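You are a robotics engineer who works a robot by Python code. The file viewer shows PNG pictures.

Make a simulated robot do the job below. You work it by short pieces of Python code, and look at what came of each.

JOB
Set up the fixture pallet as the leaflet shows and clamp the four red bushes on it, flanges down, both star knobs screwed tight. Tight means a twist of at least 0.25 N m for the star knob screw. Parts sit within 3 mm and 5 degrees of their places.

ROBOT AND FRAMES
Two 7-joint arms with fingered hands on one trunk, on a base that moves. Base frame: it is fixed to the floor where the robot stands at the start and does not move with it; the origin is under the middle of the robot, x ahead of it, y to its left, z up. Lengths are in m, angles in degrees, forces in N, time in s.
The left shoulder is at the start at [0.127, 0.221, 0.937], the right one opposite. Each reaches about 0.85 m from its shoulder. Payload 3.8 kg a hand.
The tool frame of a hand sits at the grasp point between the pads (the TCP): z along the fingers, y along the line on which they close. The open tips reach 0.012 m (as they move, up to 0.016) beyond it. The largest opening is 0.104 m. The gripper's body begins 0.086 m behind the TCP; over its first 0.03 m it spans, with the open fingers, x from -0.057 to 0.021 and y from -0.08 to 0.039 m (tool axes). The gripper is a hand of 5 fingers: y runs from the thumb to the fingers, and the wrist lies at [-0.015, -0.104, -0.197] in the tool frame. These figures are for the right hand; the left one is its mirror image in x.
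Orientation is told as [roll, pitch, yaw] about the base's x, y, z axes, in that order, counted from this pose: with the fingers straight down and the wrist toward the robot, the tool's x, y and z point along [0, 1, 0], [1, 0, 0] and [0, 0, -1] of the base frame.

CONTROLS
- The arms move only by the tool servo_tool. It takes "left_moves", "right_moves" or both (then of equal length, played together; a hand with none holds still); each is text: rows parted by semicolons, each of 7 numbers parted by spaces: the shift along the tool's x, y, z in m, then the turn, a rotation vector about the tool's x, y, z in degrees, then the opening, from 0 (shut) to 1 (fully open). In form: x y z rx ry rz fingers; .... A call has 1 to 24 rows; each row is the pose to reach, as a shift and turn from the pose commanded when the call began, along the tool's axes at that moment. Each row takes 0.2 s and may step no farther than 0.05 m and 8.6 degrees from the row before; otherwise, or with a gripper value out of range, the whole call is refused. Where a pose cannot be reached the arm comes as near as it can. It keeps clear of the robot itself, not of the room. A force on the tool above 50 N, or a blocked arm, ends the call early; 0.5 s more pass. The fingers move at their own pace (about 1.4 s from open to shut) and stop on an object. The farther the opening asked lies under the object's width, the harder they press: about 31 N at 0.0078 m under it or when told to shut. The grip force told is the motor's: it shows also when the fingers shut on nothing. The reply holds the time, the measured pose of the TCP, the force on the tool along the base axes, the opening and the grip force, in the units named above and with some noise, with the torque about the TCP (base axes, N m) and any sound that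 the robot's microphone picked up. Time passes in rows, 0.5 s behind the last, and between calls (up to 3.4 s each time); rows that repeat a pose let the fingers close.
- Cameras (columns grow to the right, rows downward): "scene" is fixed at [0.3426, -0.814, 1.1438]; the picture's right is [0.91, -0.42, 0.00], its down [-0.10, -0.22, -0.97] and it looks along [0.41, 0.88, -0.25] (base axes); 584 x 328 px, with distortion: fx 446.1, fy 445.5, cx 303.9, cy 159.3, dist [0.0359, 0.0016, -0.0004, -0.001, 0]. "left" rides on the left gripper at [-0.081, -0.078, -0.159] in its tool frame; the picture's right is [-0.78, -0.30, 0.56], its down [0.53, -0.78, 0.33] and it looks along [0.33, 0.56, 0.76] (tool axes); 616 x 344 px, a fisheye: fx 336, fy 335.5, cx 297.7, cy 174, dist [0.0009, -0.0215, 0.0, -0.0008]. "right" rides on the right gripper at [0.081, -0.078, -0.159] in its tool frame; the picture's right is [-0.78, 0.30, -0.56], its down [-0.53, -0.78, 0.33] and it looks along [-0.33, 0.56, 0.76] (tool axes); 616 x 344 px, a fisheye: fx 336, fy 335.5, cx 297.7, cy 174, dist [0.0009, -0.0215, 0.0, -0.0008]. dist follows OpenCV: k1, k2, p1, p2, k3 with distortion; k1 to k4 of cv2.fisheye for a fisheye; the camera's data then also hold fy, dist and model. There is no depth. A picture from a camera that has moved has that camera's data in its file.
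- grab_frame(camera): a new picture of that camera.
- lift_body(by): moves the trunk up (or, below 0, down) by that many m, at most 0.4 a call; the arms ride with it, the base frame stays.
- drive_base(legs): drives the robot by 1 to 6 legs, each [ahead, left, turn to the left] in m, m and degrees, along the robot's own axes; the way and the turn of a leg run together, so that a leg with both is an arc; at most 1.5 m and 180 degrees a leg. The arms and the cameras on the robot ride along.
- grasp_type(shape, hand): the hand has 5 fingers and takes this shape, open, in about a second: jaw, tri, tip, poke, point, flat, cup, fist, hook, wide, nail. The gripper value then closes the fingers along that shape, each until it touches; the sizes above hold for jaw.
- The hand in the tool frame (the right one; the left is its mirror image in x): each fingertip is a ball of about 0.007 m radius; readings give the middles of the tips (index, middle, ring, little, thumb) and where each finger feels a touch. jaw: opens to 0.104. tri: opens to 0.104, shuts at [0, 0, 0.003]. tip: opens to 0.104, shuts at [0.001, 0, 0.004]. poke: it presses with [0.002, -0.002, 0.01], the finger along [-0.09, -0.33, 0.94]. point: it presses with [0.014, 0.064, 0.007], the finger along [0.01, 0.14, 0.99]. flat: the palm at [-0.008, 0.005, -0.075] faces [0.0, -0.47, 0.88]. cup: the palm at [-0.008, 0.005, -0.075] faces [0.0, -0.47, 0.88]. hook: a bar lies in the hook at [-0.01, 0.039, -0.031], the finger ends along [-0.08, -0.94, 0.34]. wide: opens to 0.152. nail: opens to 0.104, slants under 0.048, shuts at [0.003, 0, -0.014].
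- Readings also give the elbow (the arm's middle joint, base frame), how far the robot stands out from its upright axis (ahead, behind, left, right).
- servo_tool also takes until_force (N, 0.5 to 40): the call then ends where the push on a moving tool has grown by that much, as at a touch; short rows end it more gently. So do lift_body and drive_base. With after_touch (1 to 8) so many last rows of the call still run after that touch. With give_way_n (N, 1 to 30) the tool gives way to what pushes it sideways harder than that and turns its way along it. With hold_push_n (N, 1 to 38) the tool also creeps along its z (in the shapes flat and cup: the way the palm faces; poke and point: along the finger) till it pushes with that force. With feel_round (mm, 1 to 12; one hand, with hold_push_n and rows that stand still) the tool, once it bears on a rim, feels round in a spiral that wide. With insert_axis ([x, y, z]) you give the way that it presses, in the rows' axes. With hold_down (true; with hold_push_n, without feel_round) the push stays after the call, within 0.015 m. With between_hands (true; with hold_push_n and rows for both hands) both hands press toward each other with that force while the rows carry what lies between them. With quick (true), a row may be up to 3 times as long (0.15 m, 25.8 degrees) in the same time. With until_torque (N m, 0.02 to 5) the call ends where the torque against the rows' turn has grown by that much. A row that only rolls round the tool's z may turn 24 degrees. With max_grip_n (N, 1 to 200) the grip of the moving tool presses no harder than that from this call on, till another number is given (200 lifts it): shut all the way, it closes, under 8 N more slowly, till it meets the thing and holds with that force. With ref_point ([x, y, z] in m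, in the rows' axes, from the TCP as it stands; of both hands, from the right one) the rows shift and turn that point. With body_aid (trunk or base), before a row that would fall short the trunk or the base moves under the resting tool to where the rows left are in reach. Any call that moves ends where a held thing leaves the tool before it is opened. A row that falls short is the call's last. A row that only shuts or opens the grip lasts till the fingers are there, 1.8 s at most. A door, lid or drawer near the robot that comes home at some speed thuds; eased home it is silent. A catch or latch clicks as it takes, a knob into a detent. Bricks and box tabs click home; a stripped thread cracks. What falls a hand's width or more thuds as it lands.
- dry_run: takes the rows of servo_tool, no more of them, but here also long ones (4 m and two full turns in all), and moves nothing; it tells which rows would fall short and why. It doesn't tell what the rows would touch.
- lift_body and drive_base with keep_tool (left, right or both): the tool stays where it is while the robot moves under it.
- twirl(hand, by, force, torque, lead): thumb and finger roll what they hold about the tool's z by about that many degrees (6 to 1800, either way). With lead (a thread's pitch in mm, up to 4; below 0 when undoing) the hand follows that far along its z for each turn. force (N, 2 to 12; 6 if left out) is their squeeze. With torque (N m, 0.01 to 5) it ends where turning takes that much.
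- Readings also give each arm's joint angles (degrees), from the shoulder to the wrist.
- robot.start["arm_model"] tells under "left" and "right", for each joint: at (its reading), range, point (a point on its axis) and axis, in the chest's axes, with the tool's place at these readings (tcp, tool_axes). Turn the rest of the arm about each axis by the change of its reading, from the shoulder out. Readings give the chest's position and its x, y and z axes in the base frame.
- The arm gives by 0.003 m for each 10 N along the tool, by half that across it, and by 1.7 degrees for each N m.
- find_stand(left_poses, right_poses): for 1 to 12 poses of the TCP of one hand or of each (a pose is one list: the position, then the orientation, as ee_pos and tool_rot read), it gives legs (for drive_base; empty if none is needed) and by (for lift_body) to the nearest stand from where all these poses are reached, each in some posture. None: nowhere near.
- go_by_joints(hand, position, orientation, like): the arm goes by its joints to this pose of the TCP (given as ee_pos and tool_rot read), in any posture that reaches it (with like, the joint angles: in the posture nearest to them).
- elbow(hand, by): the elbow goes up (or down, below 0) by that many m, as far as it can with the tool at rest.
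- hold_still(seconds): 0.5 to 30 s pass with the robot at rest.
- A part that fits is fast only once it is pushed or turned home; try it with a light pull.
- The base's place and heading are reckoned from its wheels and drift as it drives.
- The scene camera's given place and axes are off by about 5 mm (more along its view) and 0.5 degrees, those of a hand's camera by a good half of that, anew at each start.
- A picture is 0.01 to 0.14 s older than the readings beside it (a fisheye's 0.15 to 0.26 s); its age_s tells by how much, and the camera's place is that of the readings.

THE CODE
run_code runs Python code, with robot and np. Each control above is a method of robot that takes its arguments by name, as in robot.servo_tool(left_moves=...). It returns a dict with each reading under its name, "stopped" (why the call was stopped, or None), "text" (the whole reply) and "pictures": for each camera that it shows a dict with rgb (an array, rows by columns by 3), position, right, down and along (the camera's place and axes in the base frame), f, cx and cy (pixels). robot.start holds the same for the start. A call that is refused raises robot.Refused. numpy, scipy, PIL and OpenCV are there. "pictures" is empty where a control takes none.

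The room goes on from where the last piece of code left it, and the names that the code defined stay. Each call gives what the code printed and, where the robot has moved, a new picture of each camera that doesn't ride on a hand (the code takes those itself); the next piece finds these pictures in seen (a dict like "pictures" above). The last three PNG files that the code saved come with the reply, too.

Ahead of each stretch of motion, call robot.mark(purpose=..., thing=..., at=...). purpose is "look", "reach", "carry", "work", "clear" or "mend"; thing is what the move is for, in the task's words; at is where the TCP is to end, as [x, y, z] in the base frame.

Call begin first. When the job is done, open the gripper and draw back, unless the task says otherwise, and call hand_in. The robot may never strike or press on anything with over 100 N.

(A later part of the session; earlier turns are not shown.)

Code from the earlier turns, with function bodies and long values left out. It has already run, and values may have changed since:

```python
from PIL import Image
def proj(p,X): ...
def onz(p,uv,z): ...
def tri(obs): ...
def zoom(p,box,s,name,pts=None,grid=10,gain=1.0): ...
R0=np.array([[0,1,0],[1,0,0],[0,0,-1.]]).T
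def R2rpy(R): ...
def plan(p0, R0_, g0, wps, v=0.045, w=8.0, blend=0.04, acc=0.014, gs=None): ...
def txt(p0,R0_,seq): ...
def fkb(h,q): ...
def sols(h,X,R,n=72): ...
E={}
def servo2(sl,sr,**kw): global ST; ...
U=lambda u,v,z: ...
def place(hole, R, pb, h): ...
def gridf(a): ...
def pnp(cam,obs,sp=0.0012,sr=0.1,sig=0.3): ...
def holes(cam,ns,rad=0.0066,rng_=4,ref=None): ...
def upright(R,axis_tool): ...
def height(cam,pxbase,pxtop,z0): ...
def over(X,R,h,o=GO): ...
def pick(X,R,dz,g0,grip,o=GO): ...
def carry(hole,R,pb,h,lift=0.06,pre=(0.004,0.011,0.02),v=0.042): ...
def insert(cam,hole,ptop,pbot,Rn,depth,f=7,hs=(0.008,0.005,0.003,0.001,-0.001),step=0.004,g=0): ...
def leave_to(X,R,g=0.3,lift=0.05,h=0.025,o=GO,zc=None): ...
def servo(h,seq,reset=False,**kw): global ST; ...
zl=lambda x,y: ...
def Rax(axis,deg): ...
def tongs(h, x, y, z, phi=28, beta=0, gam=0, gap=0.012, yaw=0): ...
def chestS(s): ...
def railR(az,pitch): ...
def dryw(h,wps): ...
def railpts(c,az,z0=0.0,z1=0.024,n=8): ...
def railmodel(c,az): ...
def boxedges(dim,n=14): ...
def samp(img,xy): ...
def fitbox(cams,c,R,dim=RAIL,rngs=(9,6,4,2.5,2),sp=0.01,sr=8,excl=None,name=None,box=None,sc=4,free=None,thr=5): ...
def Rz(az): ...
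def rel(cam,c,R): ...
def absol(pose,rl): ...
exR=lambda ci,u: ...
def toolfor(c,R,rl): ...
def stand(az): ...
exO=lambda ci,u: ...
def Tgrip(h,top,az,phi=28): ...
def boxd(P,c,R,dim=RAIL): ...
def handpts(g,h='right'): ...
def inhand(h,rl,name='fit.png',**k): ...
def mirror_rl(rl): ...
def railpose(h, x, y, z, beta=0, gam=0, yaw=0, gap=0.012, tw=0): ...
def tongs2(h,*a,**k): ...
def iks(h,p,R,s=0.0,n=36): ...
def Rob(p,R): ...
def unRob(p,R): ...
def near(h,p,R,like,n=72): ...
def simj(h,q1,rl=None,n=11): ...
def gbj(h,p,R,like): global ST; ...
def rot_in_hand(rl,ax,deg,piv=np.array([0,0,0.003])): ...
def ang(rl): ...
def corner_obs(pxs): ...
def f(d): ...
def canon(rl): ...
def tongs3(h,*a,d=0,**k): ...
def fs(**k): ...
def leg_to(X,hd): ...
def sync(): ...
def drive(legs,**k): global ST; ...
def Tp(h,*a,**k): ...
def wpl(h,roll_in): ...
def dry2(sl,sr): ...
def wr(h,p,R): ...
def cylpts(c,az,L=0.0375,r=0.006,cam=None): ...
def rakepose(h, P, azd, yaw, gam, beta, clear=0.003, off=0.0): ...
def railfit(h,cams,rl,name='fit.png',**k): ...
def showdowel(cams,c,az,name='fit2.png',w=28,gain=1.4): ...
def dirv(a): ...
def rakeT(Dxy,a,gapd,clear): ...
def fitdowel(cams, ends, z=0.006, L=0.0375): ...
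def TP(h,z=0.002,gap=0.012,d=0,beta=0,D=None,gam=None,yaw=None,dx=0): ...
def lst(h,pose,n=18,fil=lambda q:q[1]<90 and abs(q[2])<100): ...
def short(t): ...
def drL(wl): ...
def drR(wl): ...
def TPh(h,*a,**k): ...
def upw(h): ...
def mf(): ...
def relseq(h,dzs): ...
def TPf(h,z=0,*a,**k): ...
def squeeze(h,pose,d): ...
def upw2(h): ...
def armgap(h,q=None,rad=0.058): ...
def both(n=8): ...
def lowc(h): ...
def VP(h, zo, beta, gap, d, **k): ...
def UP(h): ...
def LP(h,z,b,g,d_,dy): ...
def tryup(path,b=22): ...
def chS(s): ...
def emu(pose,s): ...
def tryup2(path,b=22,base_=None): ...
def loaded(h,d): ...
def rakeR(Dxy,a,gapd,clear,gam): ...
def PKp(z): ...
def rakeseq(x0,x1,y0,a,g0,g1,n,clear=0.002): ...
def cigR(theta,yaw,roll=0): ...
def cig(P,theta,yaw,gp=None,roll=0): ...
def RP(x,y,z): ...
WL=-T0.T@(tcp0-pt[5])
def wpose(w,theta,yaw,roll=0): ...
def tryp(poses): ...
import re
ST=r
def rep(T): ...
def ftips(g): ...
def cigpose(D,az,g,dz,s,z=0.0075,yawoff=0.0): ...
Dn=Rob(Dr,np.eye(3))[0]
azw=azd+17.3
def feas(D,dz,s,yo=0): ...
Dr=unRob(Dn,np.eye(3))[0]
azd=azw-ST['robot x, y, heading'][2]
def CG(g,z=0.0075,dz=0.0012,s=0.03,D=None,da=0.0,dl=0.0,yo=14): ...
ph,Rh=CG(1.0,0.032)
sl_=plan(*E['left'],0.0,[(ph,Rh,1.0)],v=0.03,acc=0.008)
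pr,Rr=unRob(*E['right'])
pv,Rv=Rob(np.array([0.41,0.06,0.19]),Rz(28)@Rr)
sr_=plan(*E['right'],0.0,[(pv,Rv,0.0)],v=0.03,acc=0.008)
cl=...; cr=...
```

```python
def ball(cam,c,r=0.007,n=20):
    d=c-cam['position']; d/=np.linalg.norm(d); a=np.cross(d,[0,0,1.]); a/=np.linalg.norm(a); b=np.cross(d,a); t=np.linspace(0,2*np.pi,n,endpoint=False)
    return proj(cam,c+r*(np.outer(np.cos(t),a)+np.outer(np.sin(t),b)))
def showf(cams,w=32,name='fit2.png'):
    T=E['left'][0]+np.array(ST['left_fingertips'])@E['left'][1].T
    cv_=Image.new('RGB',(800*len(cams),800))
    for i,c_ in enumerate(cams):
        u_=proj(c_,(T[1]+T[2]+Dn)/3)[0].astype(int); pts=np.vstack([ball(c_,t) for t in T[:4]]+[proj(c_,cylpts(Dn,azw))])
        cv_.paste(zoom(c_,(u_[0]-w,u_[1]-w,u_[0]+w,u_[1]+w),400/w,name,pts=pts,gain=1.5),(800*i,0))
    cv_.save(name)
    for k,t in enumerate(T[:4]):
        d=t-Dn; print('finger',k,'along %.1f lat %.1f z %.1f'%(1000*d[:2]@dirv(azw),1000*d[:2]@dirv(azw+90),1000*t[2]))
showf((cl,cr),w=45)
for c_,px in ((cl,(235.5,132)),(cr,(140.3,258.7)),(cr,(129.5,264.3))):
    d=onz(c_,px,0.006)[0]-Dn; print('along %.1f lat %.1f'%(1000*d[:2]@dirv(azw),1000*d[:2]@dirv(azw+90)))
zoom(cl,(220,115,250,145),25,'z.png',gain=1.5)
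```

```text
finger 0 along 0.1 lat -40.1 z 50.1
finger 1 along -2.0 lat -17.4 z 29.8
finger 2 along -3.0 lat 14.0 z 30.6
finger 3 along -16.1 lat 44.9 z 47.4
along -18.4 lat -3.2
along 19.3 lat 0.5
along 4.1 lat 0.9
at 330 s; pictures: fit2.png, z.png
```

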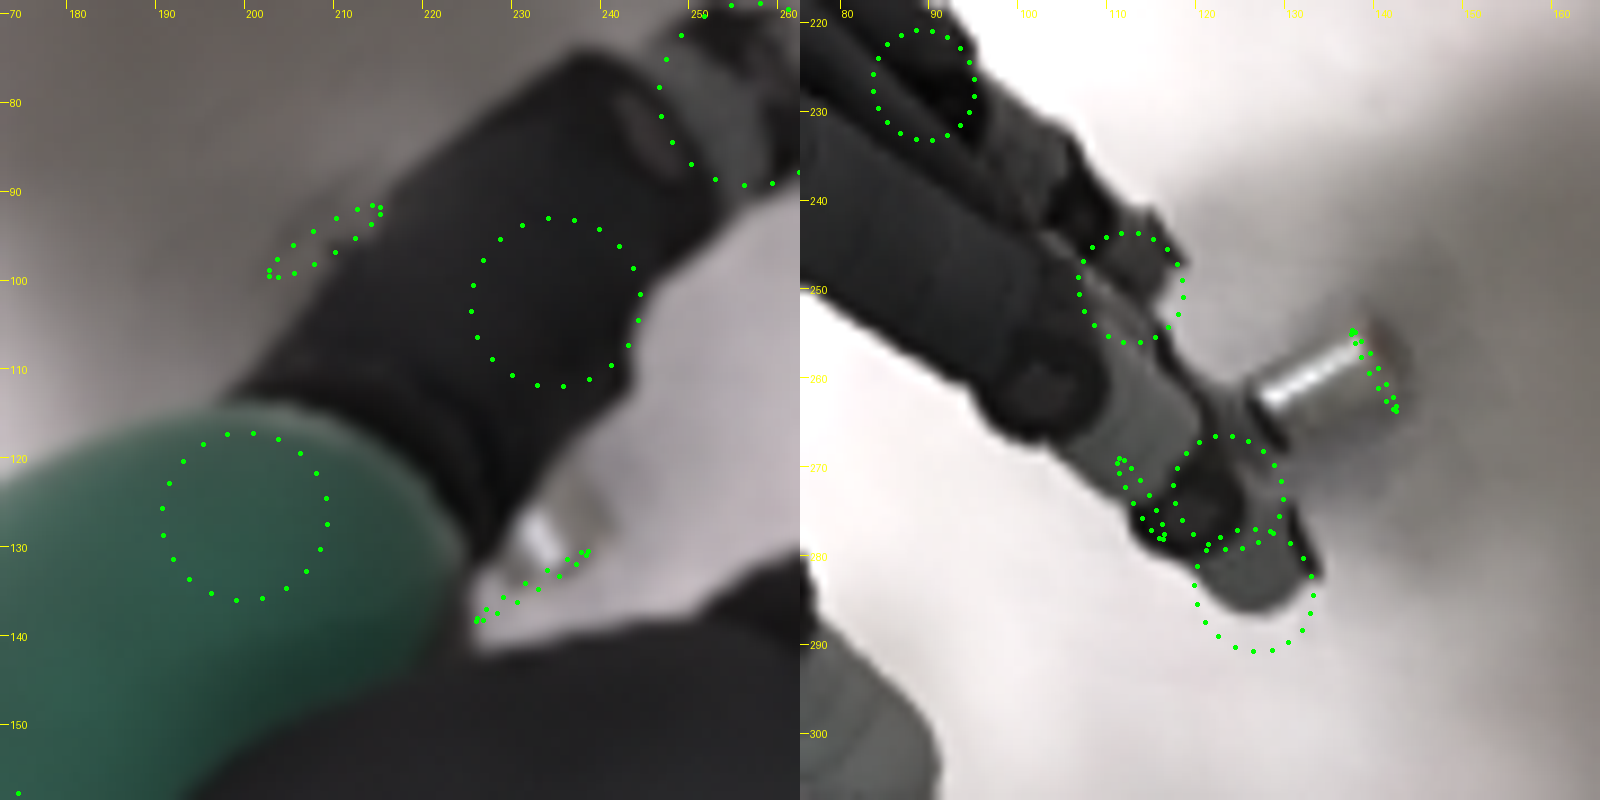

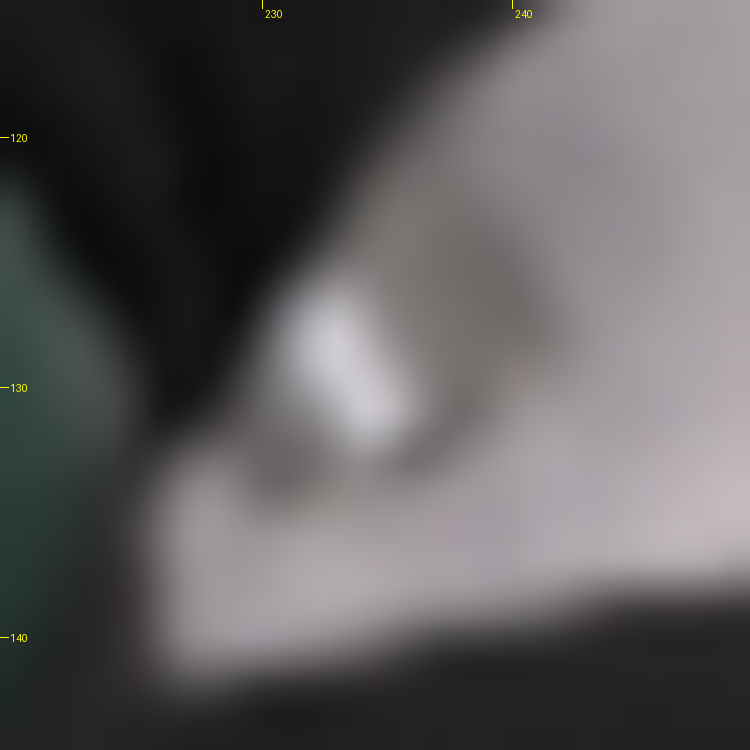

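```python
Dn=Dn-0.003*np.r_[dirv(azw+90),0]; Dr=unRob(Dn,np.eye(3))[0]
DL=0.0012
seq=[CG(1.0,z,dl=DL,da=0.002)+(1.0,) for z in (0.028,0.023,0.019,0.016,0.0135,0.0115,0.010,0.009,0.008,0.007,0.006)]
robot.mark(purpose='mend',thing='dropped steel dowel',at=[float(x) for x in seq[-1][0]])
r=servo('left',seq,until_force=2.5)
rep(np.array(r['left_fingertips'])); print(r.get('left_touch'),armgap('left'))
cl,cr=both(10); showf((cl,cr),w=45)
```

```text
t 333.3 left [0.3076 0.2934 0.0621] [-22.0, 39.6, -2.4] F [0.1, 0.3, 1.2] T [0.0, -0.01, -0.01] gap 0.0582 grip 0.2 q [31.2, 9.0, -14.8, 21.4, 52.9, -33.4, -39.5] stopped: stopped in row 11 (left hand): the force on the tool changed by as much as was asked; the commanded pose now lies on the row's line, as far along as the tool got
    left joints allow a turn about the tool's z of: [0.0, 0.0]
    stopped in row 11 (left hand): the force on the tool changed by as much as was asked; the commanded pose now lies on the row's line, as far along as the tool got
    meas-aim mm [1.6 2.3 0.1] deg [ 0.02 -0.27  0.08] meas-chain None
[[-0.0197, 0.0996, -0.0288], [0.01, 0.1105, -0.0236], [0.0386, 0.1015, -0.0283], [0.0643, 0.077, -0.0402], [-0.0548, 0.0414, -0.0351]]
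   len [np.float64(0.2669), np.float64(0.2764), np.float64(0.2675), np.float64(0.245)] i-m 0.0321 m-r 0.0303 i-r 0.0583 r-l 0.0374
None 0.045
finger 0 along 4.8 lat -36.3 z 25.8
finger 1 along 7.2 lat -10.8 z 6.6
finger 2 along 0.8 lat 18.9 z 7.4
finger 3 along -12.4 lat 49.7 z 24.2
at 333 s; pictures: scene, fit2.png
```

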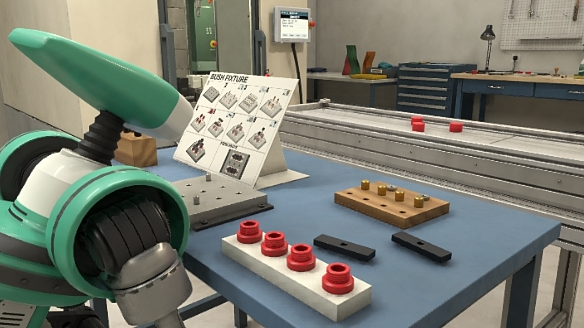

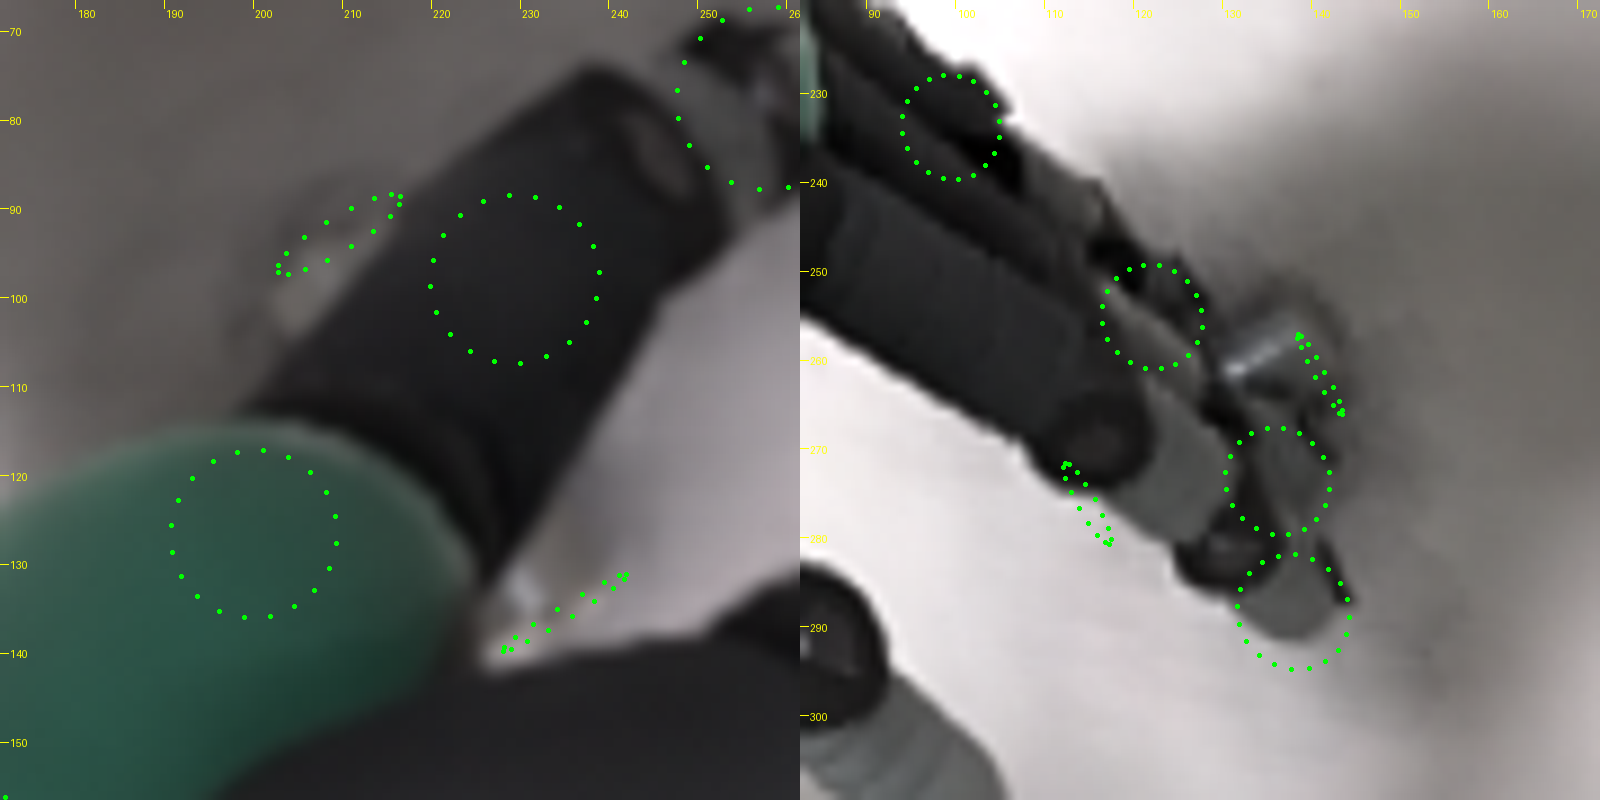

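```python
off=E['left'][0]-CG(1.0,0.0065,dl=DL,da=0.002)[0]; print(off)
def CG2(g,z,da): 
    p,R=CG(g,z,dl=DL,da=da); return p+off*[1,1,0],R,g
gs=[0.93,0.86,0.79,0.72,0.65,0.58,0.51,0.44,0.37,0.30,0.23,0.16]
seq=[CG2(g,0.0072,np.interp(g,[0.65,1.0],[-0.002,0.002])) for g in gs]
print(robot.dry_run(left_moves=txt(*E['left'],seq))['text'].split('\n')[0])
robot.mark(purpose='mend',thing='dropped steel dowel (pinch between two fingers)',at=[float(x) for x in seq[-1][0]])
r=servo('left',seq+[seq[-1]]*2,max_grip_n=10)
rep(np.array(r['left_fingertips'])); rep(ftips(0.16)); print(r.get('left_touch'),armgap('left'))
cl,cr=both(10); showf((cl,cr),w=45)
```

```text
[0.001  0.0017 0.0007]
every row is in reach
t 336.6 left [0.3386 0.2981 0.0532] [-15.1, 31.7, 2.6] F [2.0, 0.9, 7.5] T [0.1, -0.6, 0.02] gap 0.0134 grip 9.9 q [28.7, 8.1, -14.9, 25.9, 53.1, -24.3, -39.8] stopped: None
    left_mean force: [1.15, 0.49, 7.4]
    left_touch: [-, [0.0127, 0.0878, 0.0054], -, -, -]
    left joints allow a turn about the tool's z of: [0.0, 0.0]
    meas-aim mm [ 2.9  2.8 -0.2] deg [ 0.35 -1.24 -0.09] meas-chain [ 2.9  2.8 -0.2]
[[-0.0152, 0.0648, -0.0033], [0.0081, 0.0809, 0.0003], [0.0343, 0.0694, -0.0028], [0.058, 0.0543, -0.0198], [-0.0437, 0.0462, -0.0383]]
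   len [np.float64(0.2592), np.float64(0.271), np.float64(0.2616), np.float64(0.242)] i-m 0.0285 m-r 0.0288 i-r 0.0497 r-l 0.0328
[[-0.015868571428571426, 0.06961728571428571, -0.0045811428571428565], [0.010761, 0.07882042857142857, 0.0011672857142857145], [0.033617, 0.07182671428571429, -0.001929571428571429], [0.05926228571428571, 0.053170714285714286, -0.020283], [-0.0545, 0.038585714285714286, -0.036457142857142855]]
   len [np.float64(0.2615), np.float64(0.2702), np.float64(0.2638), np.float64(0.2411)] i-m 0.0288 m-r 0.0241 i-r 0.0496 r-l 0.0366
[None, [0.0127, 0.0878, 0.0054], None, None, None] 0.049
finger 0 along -1.5 lat -31.7 z 24.7
finger 1 along 8.8 lat -10.9 z 8.1
finger 2 along -1.1 lat 16.0 z 10.9
finger 3 along -6.5 lat 43.8 z 27.5
at 337 s; pictures: scene, fit2.png
```

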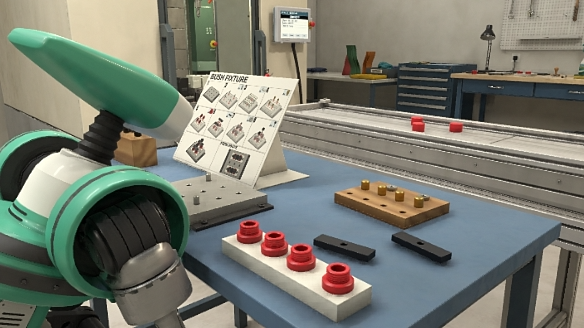

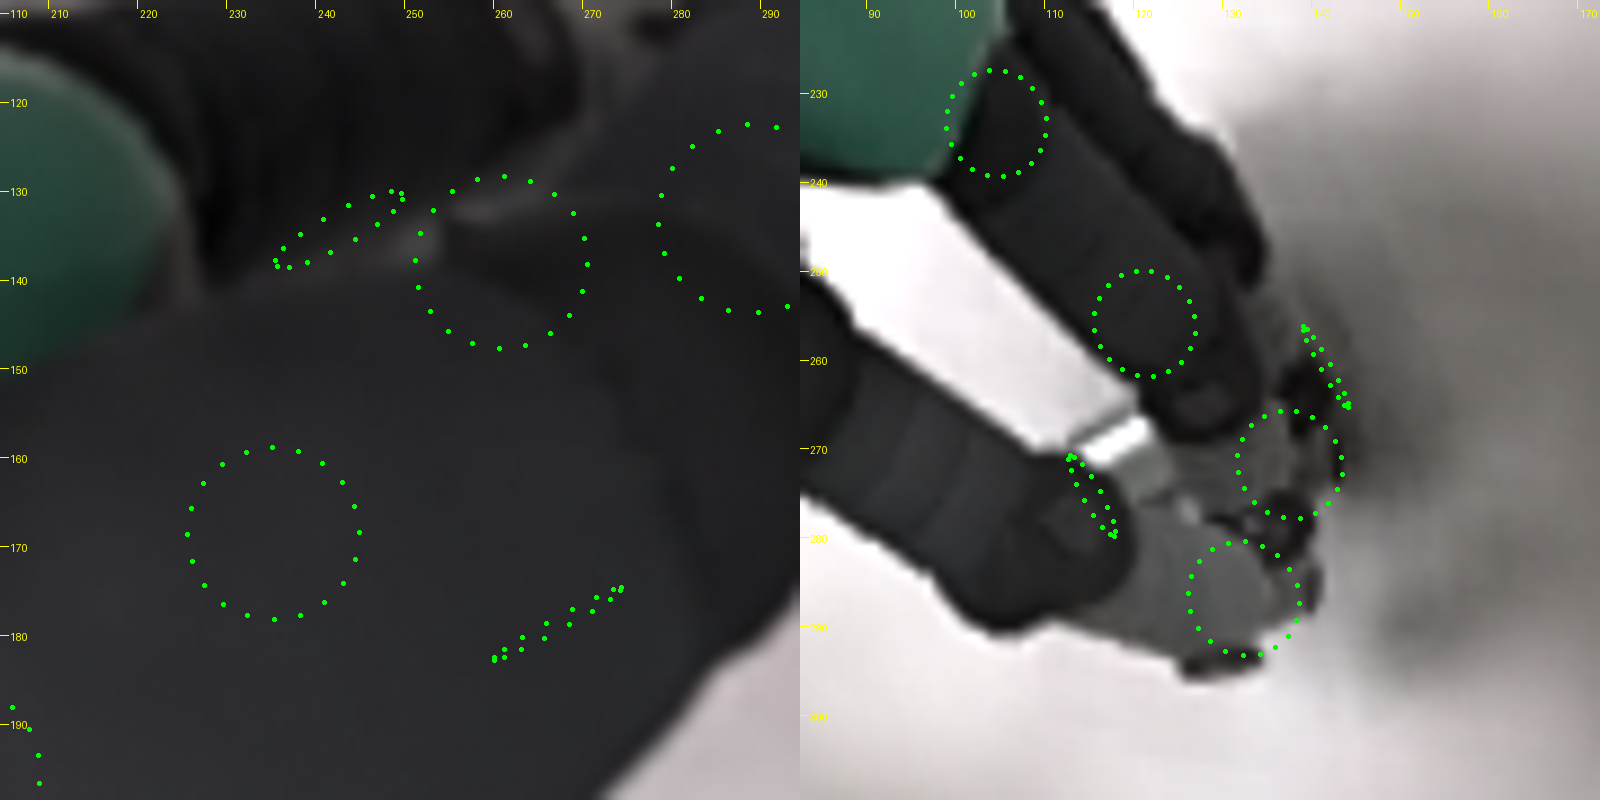

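```python
pc,Rc,_=seq[-1]
T=pc+ftips(0.16)@Rc.T; piv=T[1]; axw=np.r_[dirv(azw),0]
def adj(dzs,roll,g):
    Rr_=Rax(axw,-roll); return (piv+Rr_@(pc-piv)+np.array([0,0,dzs]),Rr_@Rc,g)
s2=[adj(0.001,1.0,0.16),adj(0.0018,2.5,0.16),adj(0.0018,4.0,0.16)]
print(((s2[-1][0]+ftips(0.16)@s2[-1][1].T)[:,2]*1000).round(1),wr('left',*unRob(*s2[-1][:2])))
E['left']=(pc,Rc)
t=robot.dry_run(left_moves=txt(*E['left'],s2))['text'].split('\n')[0]; print(t)
if 'every row' in t:
    r=servo('left',s2+[s2[-1]]*3)
    rep(np.array(r['left_fingertips'])); print(r.get('left_touch'),armgap('left'))
    cl,cr=both(10); showf((cl,cr),w=45)
```

```text
[26.2  9.   8.6 25.7 79.4] (array([0.2785, 0.2873, 0.2634]), np.float64(0.6218196186695367))
every row is in reach
t 340.3 left [0.3341 0.2999 0.0559] [-20.1, 32.7, -0.2] F [0.5, 0.7, -0.8] T [-0.02, -0.02, 0.0] gap 0.0103 grip 0.0 q [42.6, 14.3, -92.5, 15.7, 149.6, -18.6, -61.3] stopped: None
    left_mean force: [-0.12, 0.19, -0.27]
    left joints allow a turn about the tool's z of: [0.0, 0.0]
    meas-aim mm [-1.2  1.3  0.4] deg [ 0.07  0.13 -0.19] meas-chain [-1.2  1.3  0.4]
[[-0.0147, 0.066, -0.0022], [0.0101, 0.0736, 0.004], [0.0339, 0.0668, -0.0007], [0.057, 0.0496, -0.0176], [-0.0539, 0.0395, -0.0342]]
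   len [np.float64(0.2608), np.float64(0.2688), np.float64(0.2614), np.float64(0.2404)] i-m 0.0267 m-r 0.0252 i-r 0.0486 r-l 0.0334
None 0.021
finger 0 along -6.6 lat -29.7 z 26.0
finger 1 along -5.4 lat -8.5 z 9.8
finger 2 along -10.2 lat 16.2 z 10.4
finger 3 along -16.9 lat 44.8 z 26.3
at 340 s; pictures: scene, fit2.png
```

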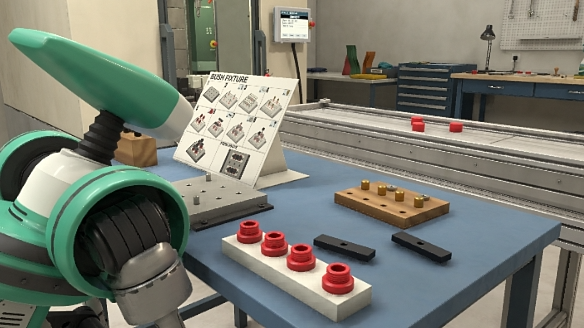

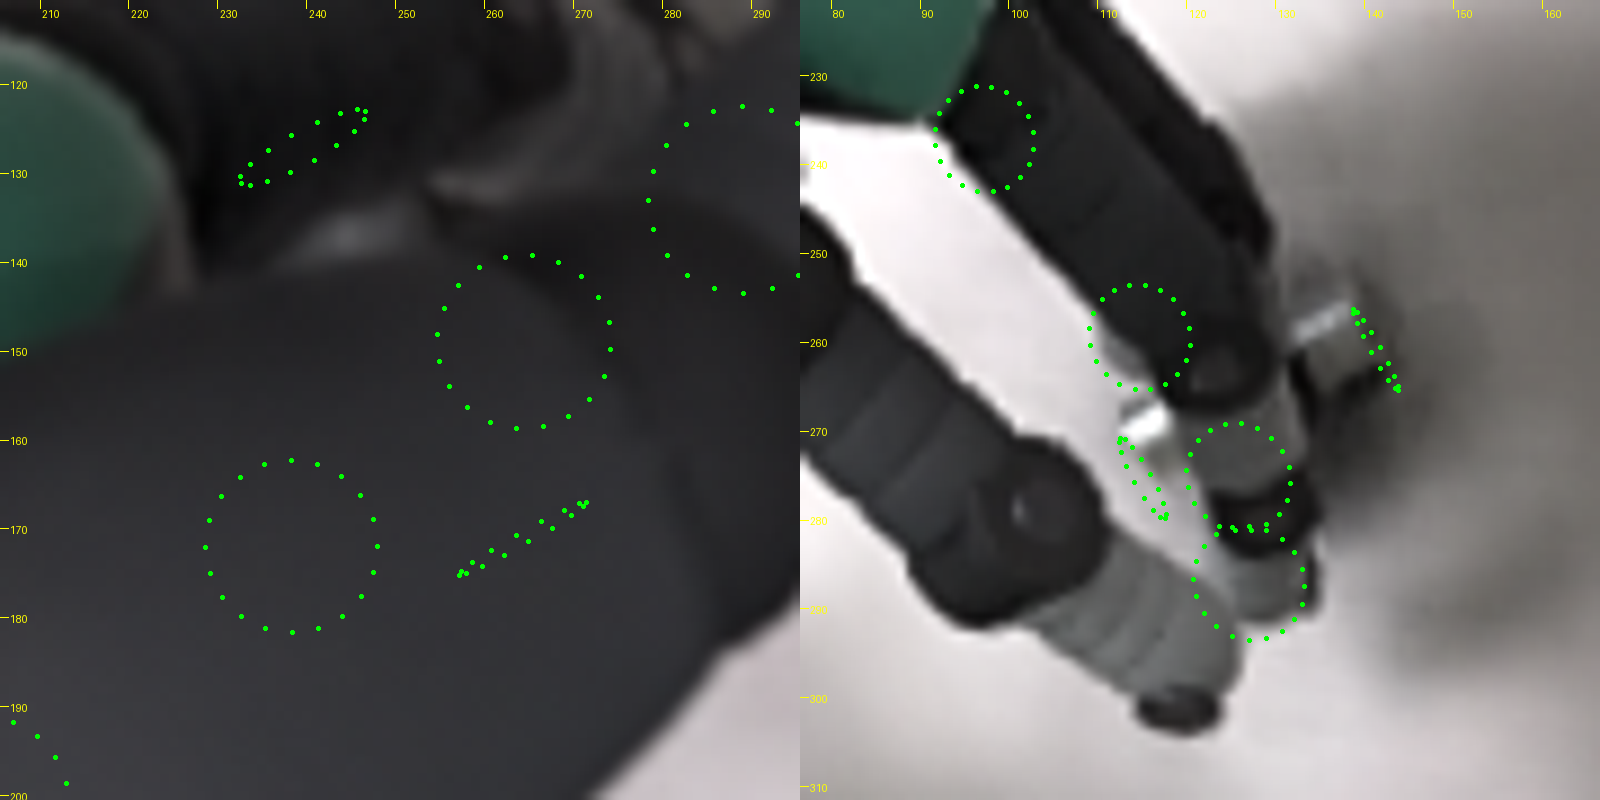

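```python
p0,R0l=E['left']
fwd=np.r_[dirv(azw),0]
s3=[(p0+fwd*0.001,R0l,0.10),(p0+fwd*0.002,R0l,0.04),(p0+fwd*0.002,R0l,0.04)]+[(p0+fwd*0.002+[0,0,z],R0l,0.04) for z in (0.001,0.003,0.006,0.010,0.012,0.012,0.012)]
t=robot.dry_run(left_moves=txt(*E['left'],s3))['text'].split('\n')[0]; print(t)
if 'every row' in t:
    robot.mark(purpose='mend',thing='dropped steel dowel (lift between two fingers)',at=[float(x) for x in s3[-1][0]])
    r=servo('left',s3)
    rep(np.array(r['left_fingertips'])); print(r.get('left_touch'),armgap('left'))
    cl,cr=both(10); showf((cl,cr),w=45)
```

```text
every row is in reach
t 342.8 left [0.3379 0.299  0.066 ] [-20.1, 32.7, -0.1] F [0.3, 0.3, -0.1] T [0.0, 0.04, 0.02] gap 0.0024 grip 0.0 q [43.4, 22.8, -92.1, 31.7, 131.0, -13.2, -42.3] stopped: None
    left_mean force: [0.08, -0.09, -0.05]
    left joints allow a turn about the tool's z of: [0.0, 0.0]
    meas-aim mm [ 2.4 -1.  -1.6] deg [-0.05  0.04  0.08] meas-chain [ 0.6  0.2 -1.5]
[[-0.0144, 0.0575, -0.0002], [0.0098, 0.0644, 0.0069], [0.0325, 0.0588, 0.0012], [0.0552, 0.0424, -0.0153], [-0.0526, 0.0399, -0.0352]]
   len [np.float64(0.2568), np.float64(0.265), np.float64(0.2576), np.float64(0.2373)] i-m 0.0261 m-r 0.0241 i-r 0.0469 r-l 0.0325
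None 0.019
finger 0 along -12.0 lat -30.5 z 40.3
finger 1 along -11.8 lat -10.1 z 24.0
finger 2 along -15.0 lat 13.7 z 24.9
finger 3 along -21.4 lat 41.6 z 40.3
at 343 s; pictures: scene, fit2.png
```

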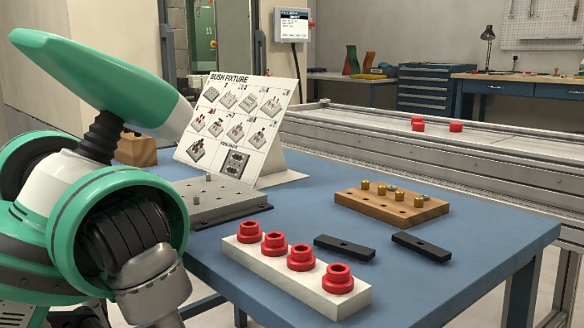

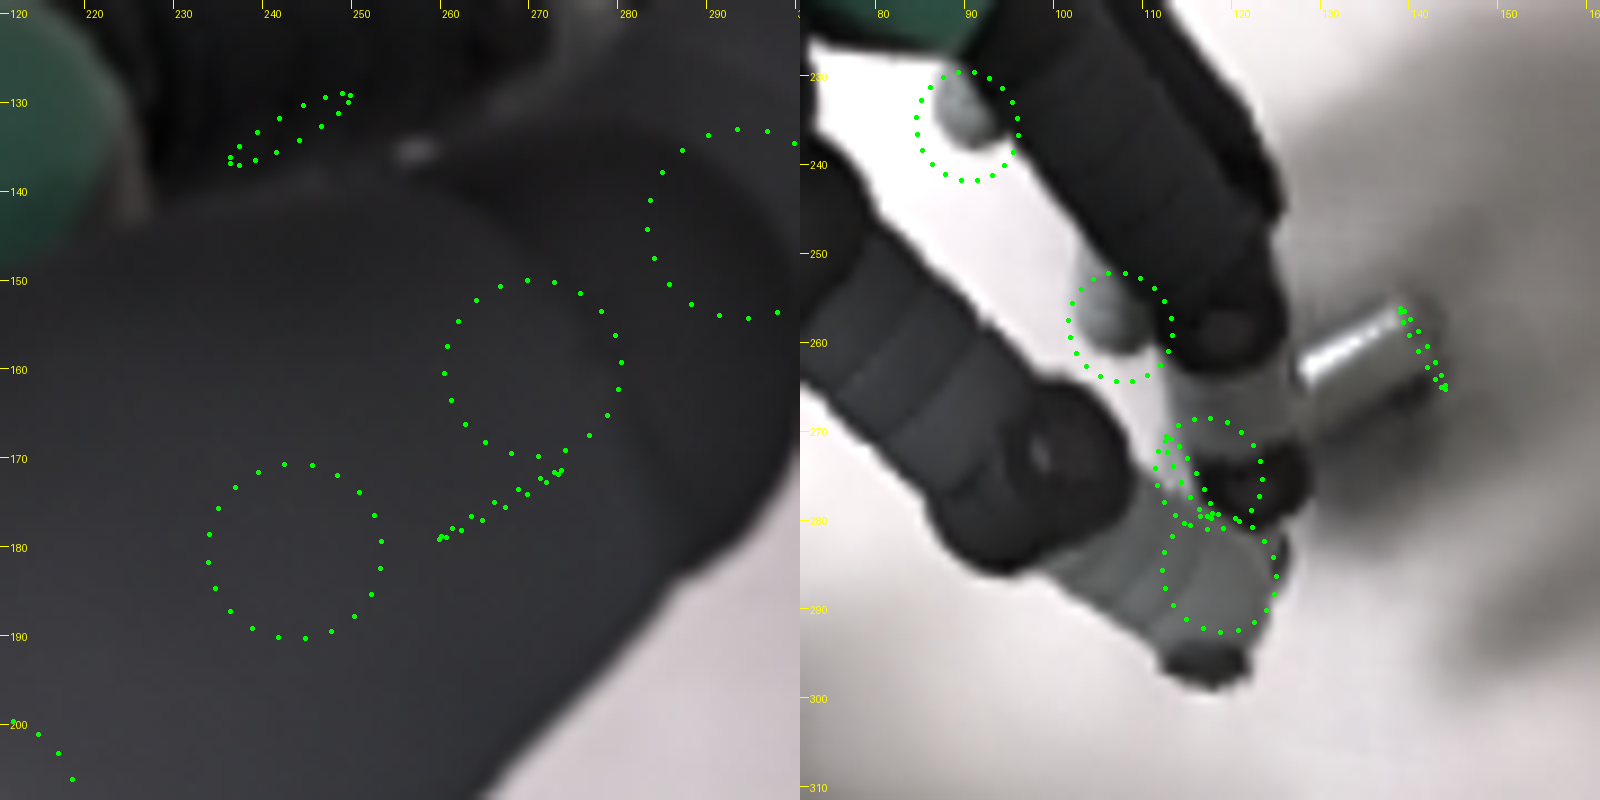

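```python
C04=np.array(ST['left_fingertips'])
pr,Rr=unRob(*E['left']); print('tcp',pr,R2rpy(Rr),'thumb in wide',pr+Rr@np.array([0,-0.085,-0.013]))
print([unRob(x,np.eye(3))[0].round(3) for x in fkb('left',ST['left_joint angles'])[2]])
Image.fromarray(cl['rgb'].astype(np.uint8)).resize((1232,688)).save('both.png')
th=Rob(pr+Rr@np.array([0,-0.085,-0.013]),np.eye(3))[0]; print(proj(cl,th))
zoom(cl,(200,60,616,344),3,'z.png',pts=np.vstack([ball(cl,th,0.01),ball(cl,th*[1,1,0],0.01)]),gain=1.6)
```

```text
tcp [0.2471 0.211  0.067 ] [-20.0995  32.6462 -17.1441] thumb in wide [0.1863 0.2344 0.1232]
[array([0.154, 0.155, 0.87 ]), array([0.153, 0.224, 0.87 ]), array([0.171, 0.258, 0.791]), array([0.214, 0.31 , 0.596]), array([0.236, 0.323, 0.49 ]), array([0.281, 0.289, 0.274]), array([0.281, 0.273, 0.221])]
[[343.7352 377.6164]]
at 343 s; pictures: both.png, z.png
```

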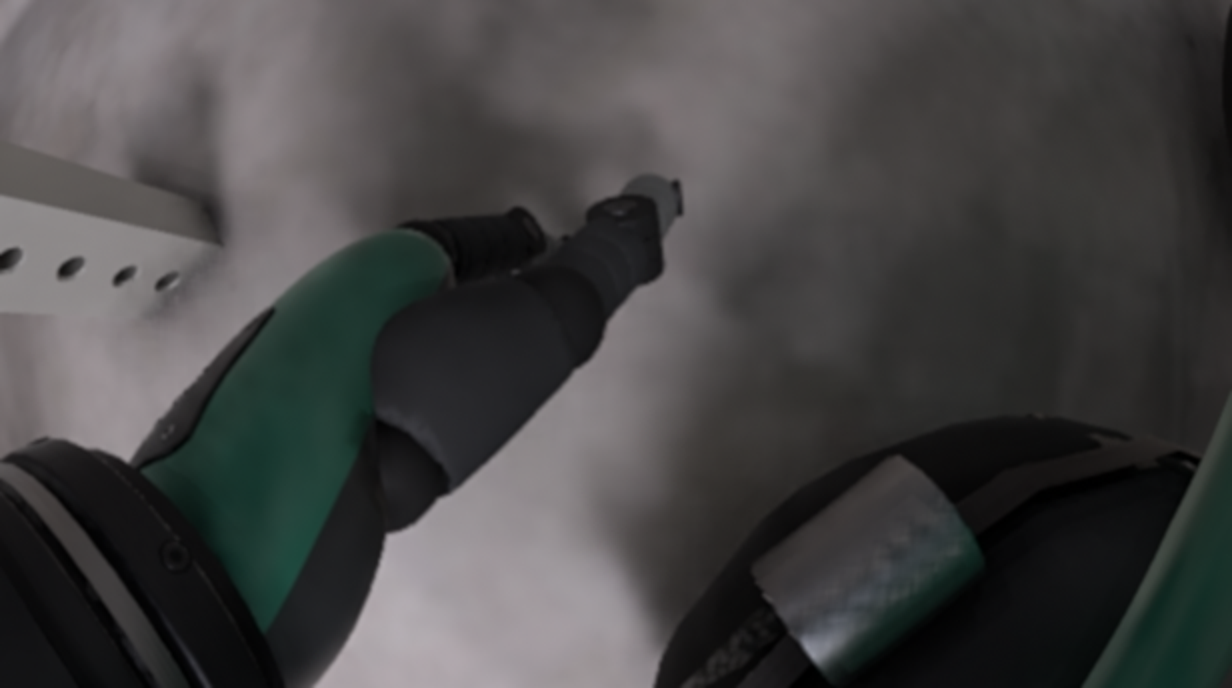

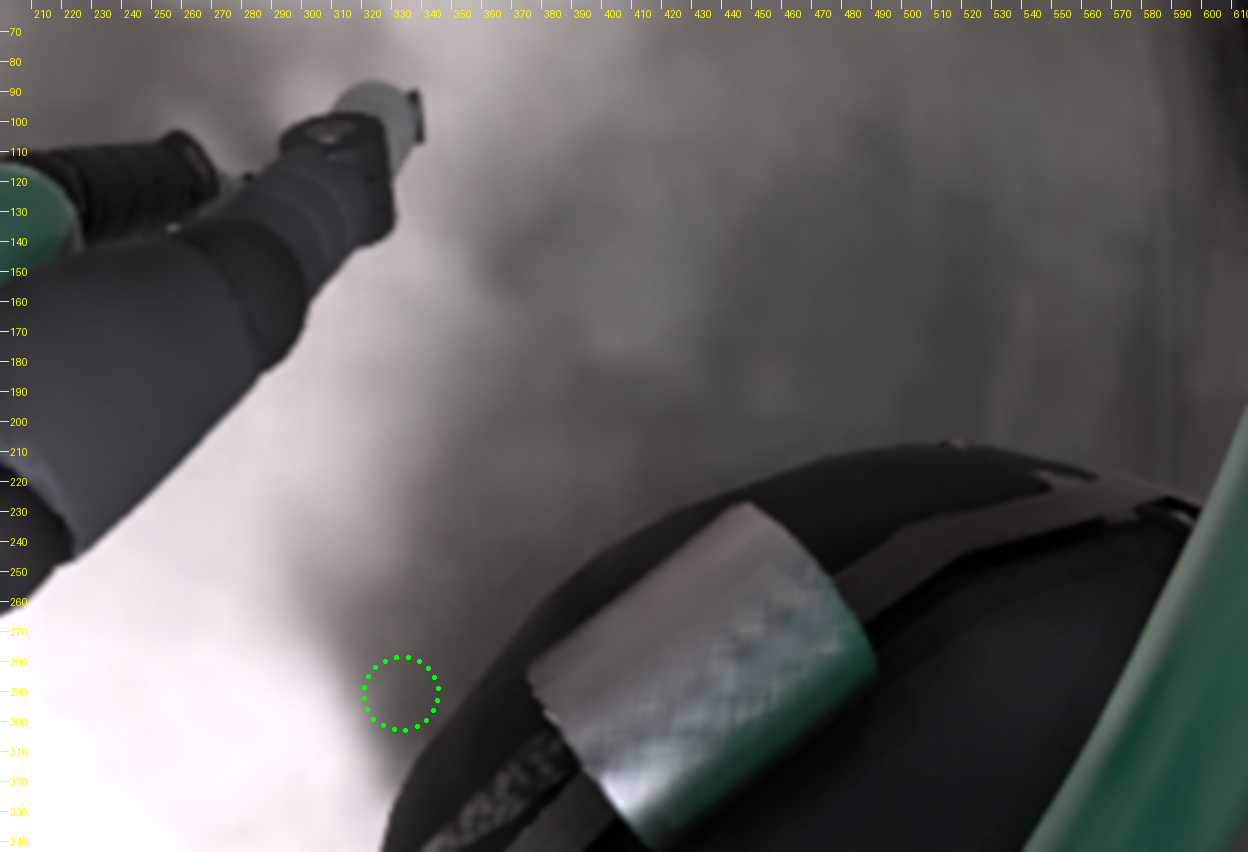

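```python
zoom(cr,(0,240,120,344),8,'z.png',gain=2.0,pts=ball(cr,th,0.01))
for zz in (0.05,0.08,0.11,0.14):
    print(zz,[unRob(onz(cl,px,zz)[0],np.eye(3))[0][:2].round(3) for px in ((327,343),(345,302),(380,258),(430,226),(510,207))])
def probe(P,outdir,tilt=35):
    # middle fingertip at P, hand leaning outward
    T=C04[1]; R=Rz(outdir)@Rax([0,1,0],tilt+40)@R0
    ps=[Rob(np.array([0.33,0.33,0.2])-R@T,R)+(0.04,),Rob(np.array(P)+0.08*np.r_[dirv(outdir),0]-R@T,R)+(0.04,),Rob(np.array(P)-R@T,R)+(0.04,)]
    t=robot.dry_run(left_moves=txt(*E['left'],ps))['text'].split('\n')[0]; return t[:150]
for P in ((0.186,0.234,0.11),(0.175,0.225,0.11),(0.16,0.21,0.11),(0.14,0.19,0.11)): print(P,probe(P,45,25))
```

```text
0.05 [array([0.174, 0.252]), array([0.191, 0.224]), array([0.2  , 0.188]), array([0.194, 0.149]), array([0.162, 0.095])]
0.08 [array([0.187, 0.242]), array([0.202, 0.218]), array([0.21 , 0.187]), array([0.205, 0.154]), array([0.177, 0.108])]
0.11 [array([0.201, 0.232]), array([0.213, 0.212]), array([0.22 , 0.186]), array([0.215, 0.159]), array([0.193, 0.12 ])]
0.14 [array([0.215, 0.223]), array([0.224, 0.206]), array([0.229, 0.186]), array([0.226, 0.164]), array([0.208, 0.133])]
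(0.186, 0.234, 0.11) every row is in reach
(0.175, 0.225, 0.11) left hand would fall short: row 3 (row 3: the arm would meet the robot's body; short by 0.016 m and 0.0 degrees; no clear posture reaches the last pos
(0.16, 0.21, 0.11) left hand would fall short: row 3 (row 3: the arm would meet the robot's body; short by 0.038 m and 0.0 degrees; no clear posture reaches the last pos
(0.14, 0.19, 0.11) left hand would fall short: row 3 (row 3: the arm would meet the robot's body; short by 0.065 m and 0.0 degrees; no clear posture reaches the last pos
at 343 s; pictures: scene, z.png
```

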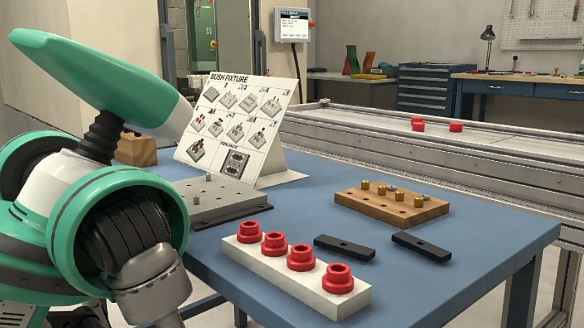

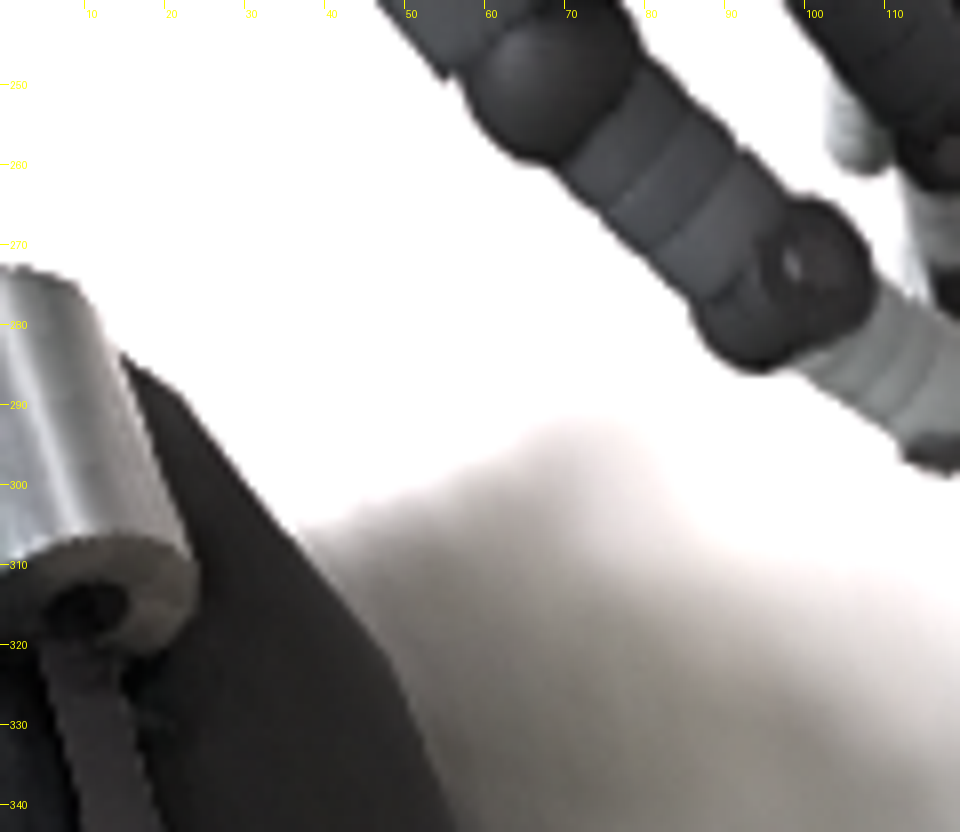

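```python
T16=np.array([[-0.0147,0.066,-0.0022],[0.0101,0.0736,0.004],[0.0339,0.0668,-0.0007],[0.057,0.0496,-0.0176],[-0.0539,0.0395,-0.0342]])
TW=np.array([[-0.006,0.085,-0.013],[0.011,0.085,-0.012],[0.028,0.085,-0.016],[0.045,0.075,-0.035],[0,-0.085,-0.013]])
def cigT(T,D,az,dz,s,z,yo,pair=(1,2)):
    b,c=T[pair[0]],T[pair[1]]; L=np.linalg.norm(c-b); e1=(c-b)/L; m=(b+c)/2; w=WL-m; w1=w@e1; wp=w-w1*e1; h=np.linalg.norm(wp); e2=wp/h
    ax_=np.r_[dirv(az+yo),0]; lat=np.cross([0,0,1],ax_); f1=lat*np.sqrt(1-(dz/L)**2)+np.array([0,0,dz/L]); upv=np.cross(ax_,f1); f2=upv*np.sqrt(1-(s/h)**2)-ax_*s/h
    R=np.c_[f1,f2,np.cross(f1,f2)]@np.c_[e1,e2,np.cross(e1,e2)].T
    return np.array([D[0],D[1],z+dz/2])-R@m,R
print(tri([cl,cr],[(470,253),(10,315)]) if False else '')
for dy in (0.0,0.025):
  for dz in (0.002,0.0035,0.005):
    for s in (0.0,0.02,0.04):
        D=Dr[:2]+[0,dy]-0.008*dirv(azd); p,R=cigT(T16,D,azd,dz,s,0.0083,6); w,rc=wr('left',p,R)
        zs=[((p+(T16*(1-t)+TW*t)@R.T)[1:3,2]*1000).round(1).tolist() for t in (0.3,0.6,1)]
        print(dy,dz,s,w.round(3),round(rc,4),zs,'thumb',(p+R@TW[4]).round(3),round(R2rpy(R)[2]))
```

```text
0.0 0.002 0.0 [0.306 0.269 0.268] 0.6218 [[9.6, 10.7], [11.0, 11.1], [12.8, 11.6]] thumb [0.195 0.235 0.123] -21
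0.0 0.002 0.02 [0.286 0.271 0.267] 0.6182 [[10.1, 11.3], [11.9, 12.2], [14.3, 13.5]] thumb [0.186 0.237 0.114] -20
0.0 0.002 0.04 [0.266 0.273 0.265] 0.6168 [[10.5, 11.8], [12.8, 13.3], [15.7, 15.3]] thumb [0.179 0.238 0.104] -20
0.0 0.0035 0.0 [0.305 0.254 0.272] 0.6169 [[9.7, 12.1], [11.0, 12.3], [12.8, 12.7]] thumb [0.194 0.229 0.124] -18
0.0 0.0035 0.02 [0.285 0.256 0.271] 0.6132 [[10.1, 12.6], [11.9, 13.4], [14.3, 14.5]] thumb [0.186 0.23  0.115] -18
0.0 0.0035 0.04 [0.265 0.257 0.268] 0.6118 [[10.5, 13.1], [12.8, 14.5], [15.7, 16.3]] thumb [0.178 0.232 0.106] -18
0.0 0.005 0.0 [0.303 0.238 0.274] 0.6132 [[9.7, 13.4], [11.0, 13.5], [12.8, 13.7]] thumb [0.194 0.222 0.125] -15
0.0 0.005 0.02 [0.283 0.24  0.274] 0.6095 [[10.1, 14.0], [11.9, 14.6], [14.3, 15.5]] thumb [0.185 0.224 0.117] -15
0.0 0.005 0.04 [0.263 0.242 0.271] 0.608 [[10.5, 14.5], [12.7, 15.7], [15.7, 17.3]] thumb [0.178 0.227 0.107] -16
0.025 0.002 0.0 [0.306 0.294 0.268] 0.6243 [[9.6, 10.7], [11.0, 11.1], [12.8, 11.6]] thumb [0.195 0.26  0.123] -21
0.025 0.002 0.02 [0.286 0.296 0.267] 0.6207 [[10.1, 11.3], [11.9, 12.2], [14.3, 13.5]] thumb [0.186 0.262 0.114] -20
0.025 0.002 0.04 [0.266 0.298 0.265] 0.6194 [[10.5, 11.8], [12.8, 13.3], [15.7, 15.3]] thumb [0.179 0.263 0.104] -20
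0.025 0.0035 0.0 [0.305 0.279 0.272] 0.6187 [[9.7, 12.1], [11.0, 12.3], [12.8, 12.7]] thumb [0.194 0.254 0.124] -18
0.025 0.0035 0.02 [0.285 0.281 0.271] 0.6152 [[10.1, 12.6], [11.9, 13.4], [14.3, 14.5]] thumb [0.186 0.255 0.115] -18
0.025 0.0035 0.04 [0.265 0.282 0.268] 0.6138 [[10.5, 13.1], [12.8, 14.5], [15.7, 16.3]] thumb [0.178 0.257 0.106] -18
0.025 0.005 0.0 [0.303 0.263 0.274] 0.6145 [[9.7, 13.4], [11.0, 13.5], [12.8, 13.7]] thumb [0.194 0.247 0.125] -15
0.025 0.005 0.02 [0.283 0.265 0.274] 0.6108 [[10.1, 14.0], [11.9, 14.6], [14.3, 15.5]] thumb [0.185 0.249 0.117] -15
0.025 0.005 0.04 [0.263 0.267 0.271] 0.6094 [[10.5, 14.5], [12.7, 15.7], [15.7, 17.3]] thumb [0.178 0.252 0.107] -16
at 343 s; pictures: none, as the robot has not moved
```

```python
robot.mark(purpose='mend',thing='dropped steel dowel',at=[float(x) for x in E['left'][0]])
Q,El,mg=sols('left',*E['left']); cur=np.array(ST['left_joint angles']); m=np.abs(Q[:,1]-15)<40
for q,e,g_ in list(zip(Q[m],El[m],mg[m]))[::3]: print(q.round(0),unRob(e,np.eye(3))[0].round(3),round(g_),armgap('left',q))
print(ST['left_elbow'])
```

```text
[ 25.   6.   1.  33.  44. -35. -44.] [0.155 0.255 0.578] 29 0.052
[ 26.  10. -14.  33.  54. -31. -39.] [0.157 0.27  0.58 ] 31 0.052
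[ 27.  15. -29.  33.  65. -28. -35.] [0.162 0.284 0.583] 31 0.05
[ 30.  18. -44.  33.  77. -24. -32.] [0.172 0.296 0.586] 31 0.047
[ 34.  21. -59.  33.  90. -20. -30.] [0.184 0.305 0.589] 31 0.04
[ 38.  23. -75.  33. 106. -16. -32.] [0.198 0.311 0.593] 31 0.031
[ 43.  23. -91.  33. 127. -13. -39.] [0.213 0.313 0.596] 31 0.02
[  48.   23. -108.   33.  157.  -10.  -55.] [0.228 0.31  0.599] 7 0.009
[  56.   18. -139.   33. -133.  -12.  -96.] [0.254 0.294 0.603] 8 -0.011
[ 56.  -6. 139.  33. -49. -33. -97.] [0.258 0.215 0.596] 8 -0.01
[ 52.  -9. 124.  33. -39. -36. -92.] [0.246 0.204 0.592] 14 -0.002
[ 48. -11. 109.  33. -29. -38. -87.] [0.233 0.197 0.589] 12 0.008
[ 44. -12.  94.  33. -19. -40. -81.] [0.218 0.194 0.585] 11 0.018
[ 39. -11.  79.  33.  -9. -41. -75.] [0.203 0.195 0.582] 12 0.028
[ 35. -10.  63.  33.   1. -41. -69.] [0.188 0.2   0.579] 13 0.037
[ 31.  -7.  49.  33.  10. -40. -63.] [0.176 0.209 0.578] 16 0.045
[ 28.  -4.  34.  33.  20. -39. -57.] [0.165 0.22  0.577] 19 0.049
[ 26.   0.  20.  33.  30. -38. -51.] [0.158 0.234 0.577] 23 0.051
[ 25.   4.   5.  33.  40. -35. -45.] [0.155 0.249 0.577] 27 0.052
[  25.    9.   -9.   33. -130.   33.  140.] [0.156 0.265 0.579] 31 0.052
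[  27.   13.  -24.   33. -119.   29.  144.] [0.16  0.279 0.582] 28 0.051
[  29.   17.  -39.   33. -107.   26.  148.] [0.168 0.292 0.585] 24 0.048
[ 33.  20. -54.  33. -95.  22. 150.] [0.179 0.303 0.588] 22 0.042
[ 37.  22. -70.  33. -80.  18. 149.] [0.193 0.309 0.592] 23 0.034
[ 42.  23. -86.  33. -61.  14. 144.] [0.208 0.312 0.595] 28 0.023
[  46.   23. -102.   33.  -34.   11.  131.] [0.223 0.311 0.598] 31 0.012
[  51.   21. -118.   33.    2.   10.  110.] [0.237 0.307 0.601] 29 0.002
[  55.   19. -134.   33.   37.   11.   89.] [0.25  0.298 0.603] 13 -0.008
[ 57.  -5. 144.  33. 127.  32.  81.] [0.261 0.219 0.597] 3 -0.013
[ 54.  -8. 129.  33. 138.  35.  86.] [0.25  0.207 0.593] 15 -0.005
[ 50. -10. 114.  33. 148.  37.  91.] [0.238 0.199 0.59 ] 13 0.004
[ 45. -11.  99.  33. 158.  39.  97.] [0.223 0.195 0.586] 6 0.015
[  27.   -3.   29.   33. -157.   39.  125.] [0.163 0.225 0.576] 7 0.05
[  26.    1.   15.   33. -147.   37.  131.] [0.157 0.239 0.577] 17 0.052
[0.2712, 0.3821, 0.5947]
at 343 s; pictures: none, as the robot has not moved
```

```python
r=robot.elbow(hand='left',by=-0.013); ST=r; sync(); print(r['left_joint angles'],armgap('left'),r['stopped'])
r=drive([[0.0,-0.025,0.0]])
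Dr=unRob(Dn,np.eye(3))[0]; azd=azw-ST['robot x, y, heading'][2]; print(Dr,azd,armgap('left'),armgap('right'))
cl,cr=both(10); showf((cl,cr),w=45)
print(ST['right_touch'],ST['right_finger_gap'])
```

```text
[33.2, 19.9, -54.9, 31.4, 88.2, -21.7, -32.9] 0.041 None
t 345.0 [0.1698, 0.0023, 17.3] [ 0.1629 -0.048   0.    ] None F [-0.2, -1.0, 0.8] [-0.3, 0.8, -2.5] out [0.473, 0.381, 0.367, 0.348]
[0.3095 0.233  0.006 ] -10.5 0.04 0.016
finger 0 along -7.7 lat -53.9 z 40.3
finger 1 along -7.1 lat -33.3 z 23.6
finger 2 along -10.7 lat -9.6 z 24.9
finger 3 along -17.1 lat 18.3 z 40.2
[[0.009, 0.0116, 0.0025], [-0.0122, 0.0093, 0.0031], None, None, [-0.0012, -0.0165, 0.0026]] 0.0136
at 345 s; pictures: scene, fit2.png
```

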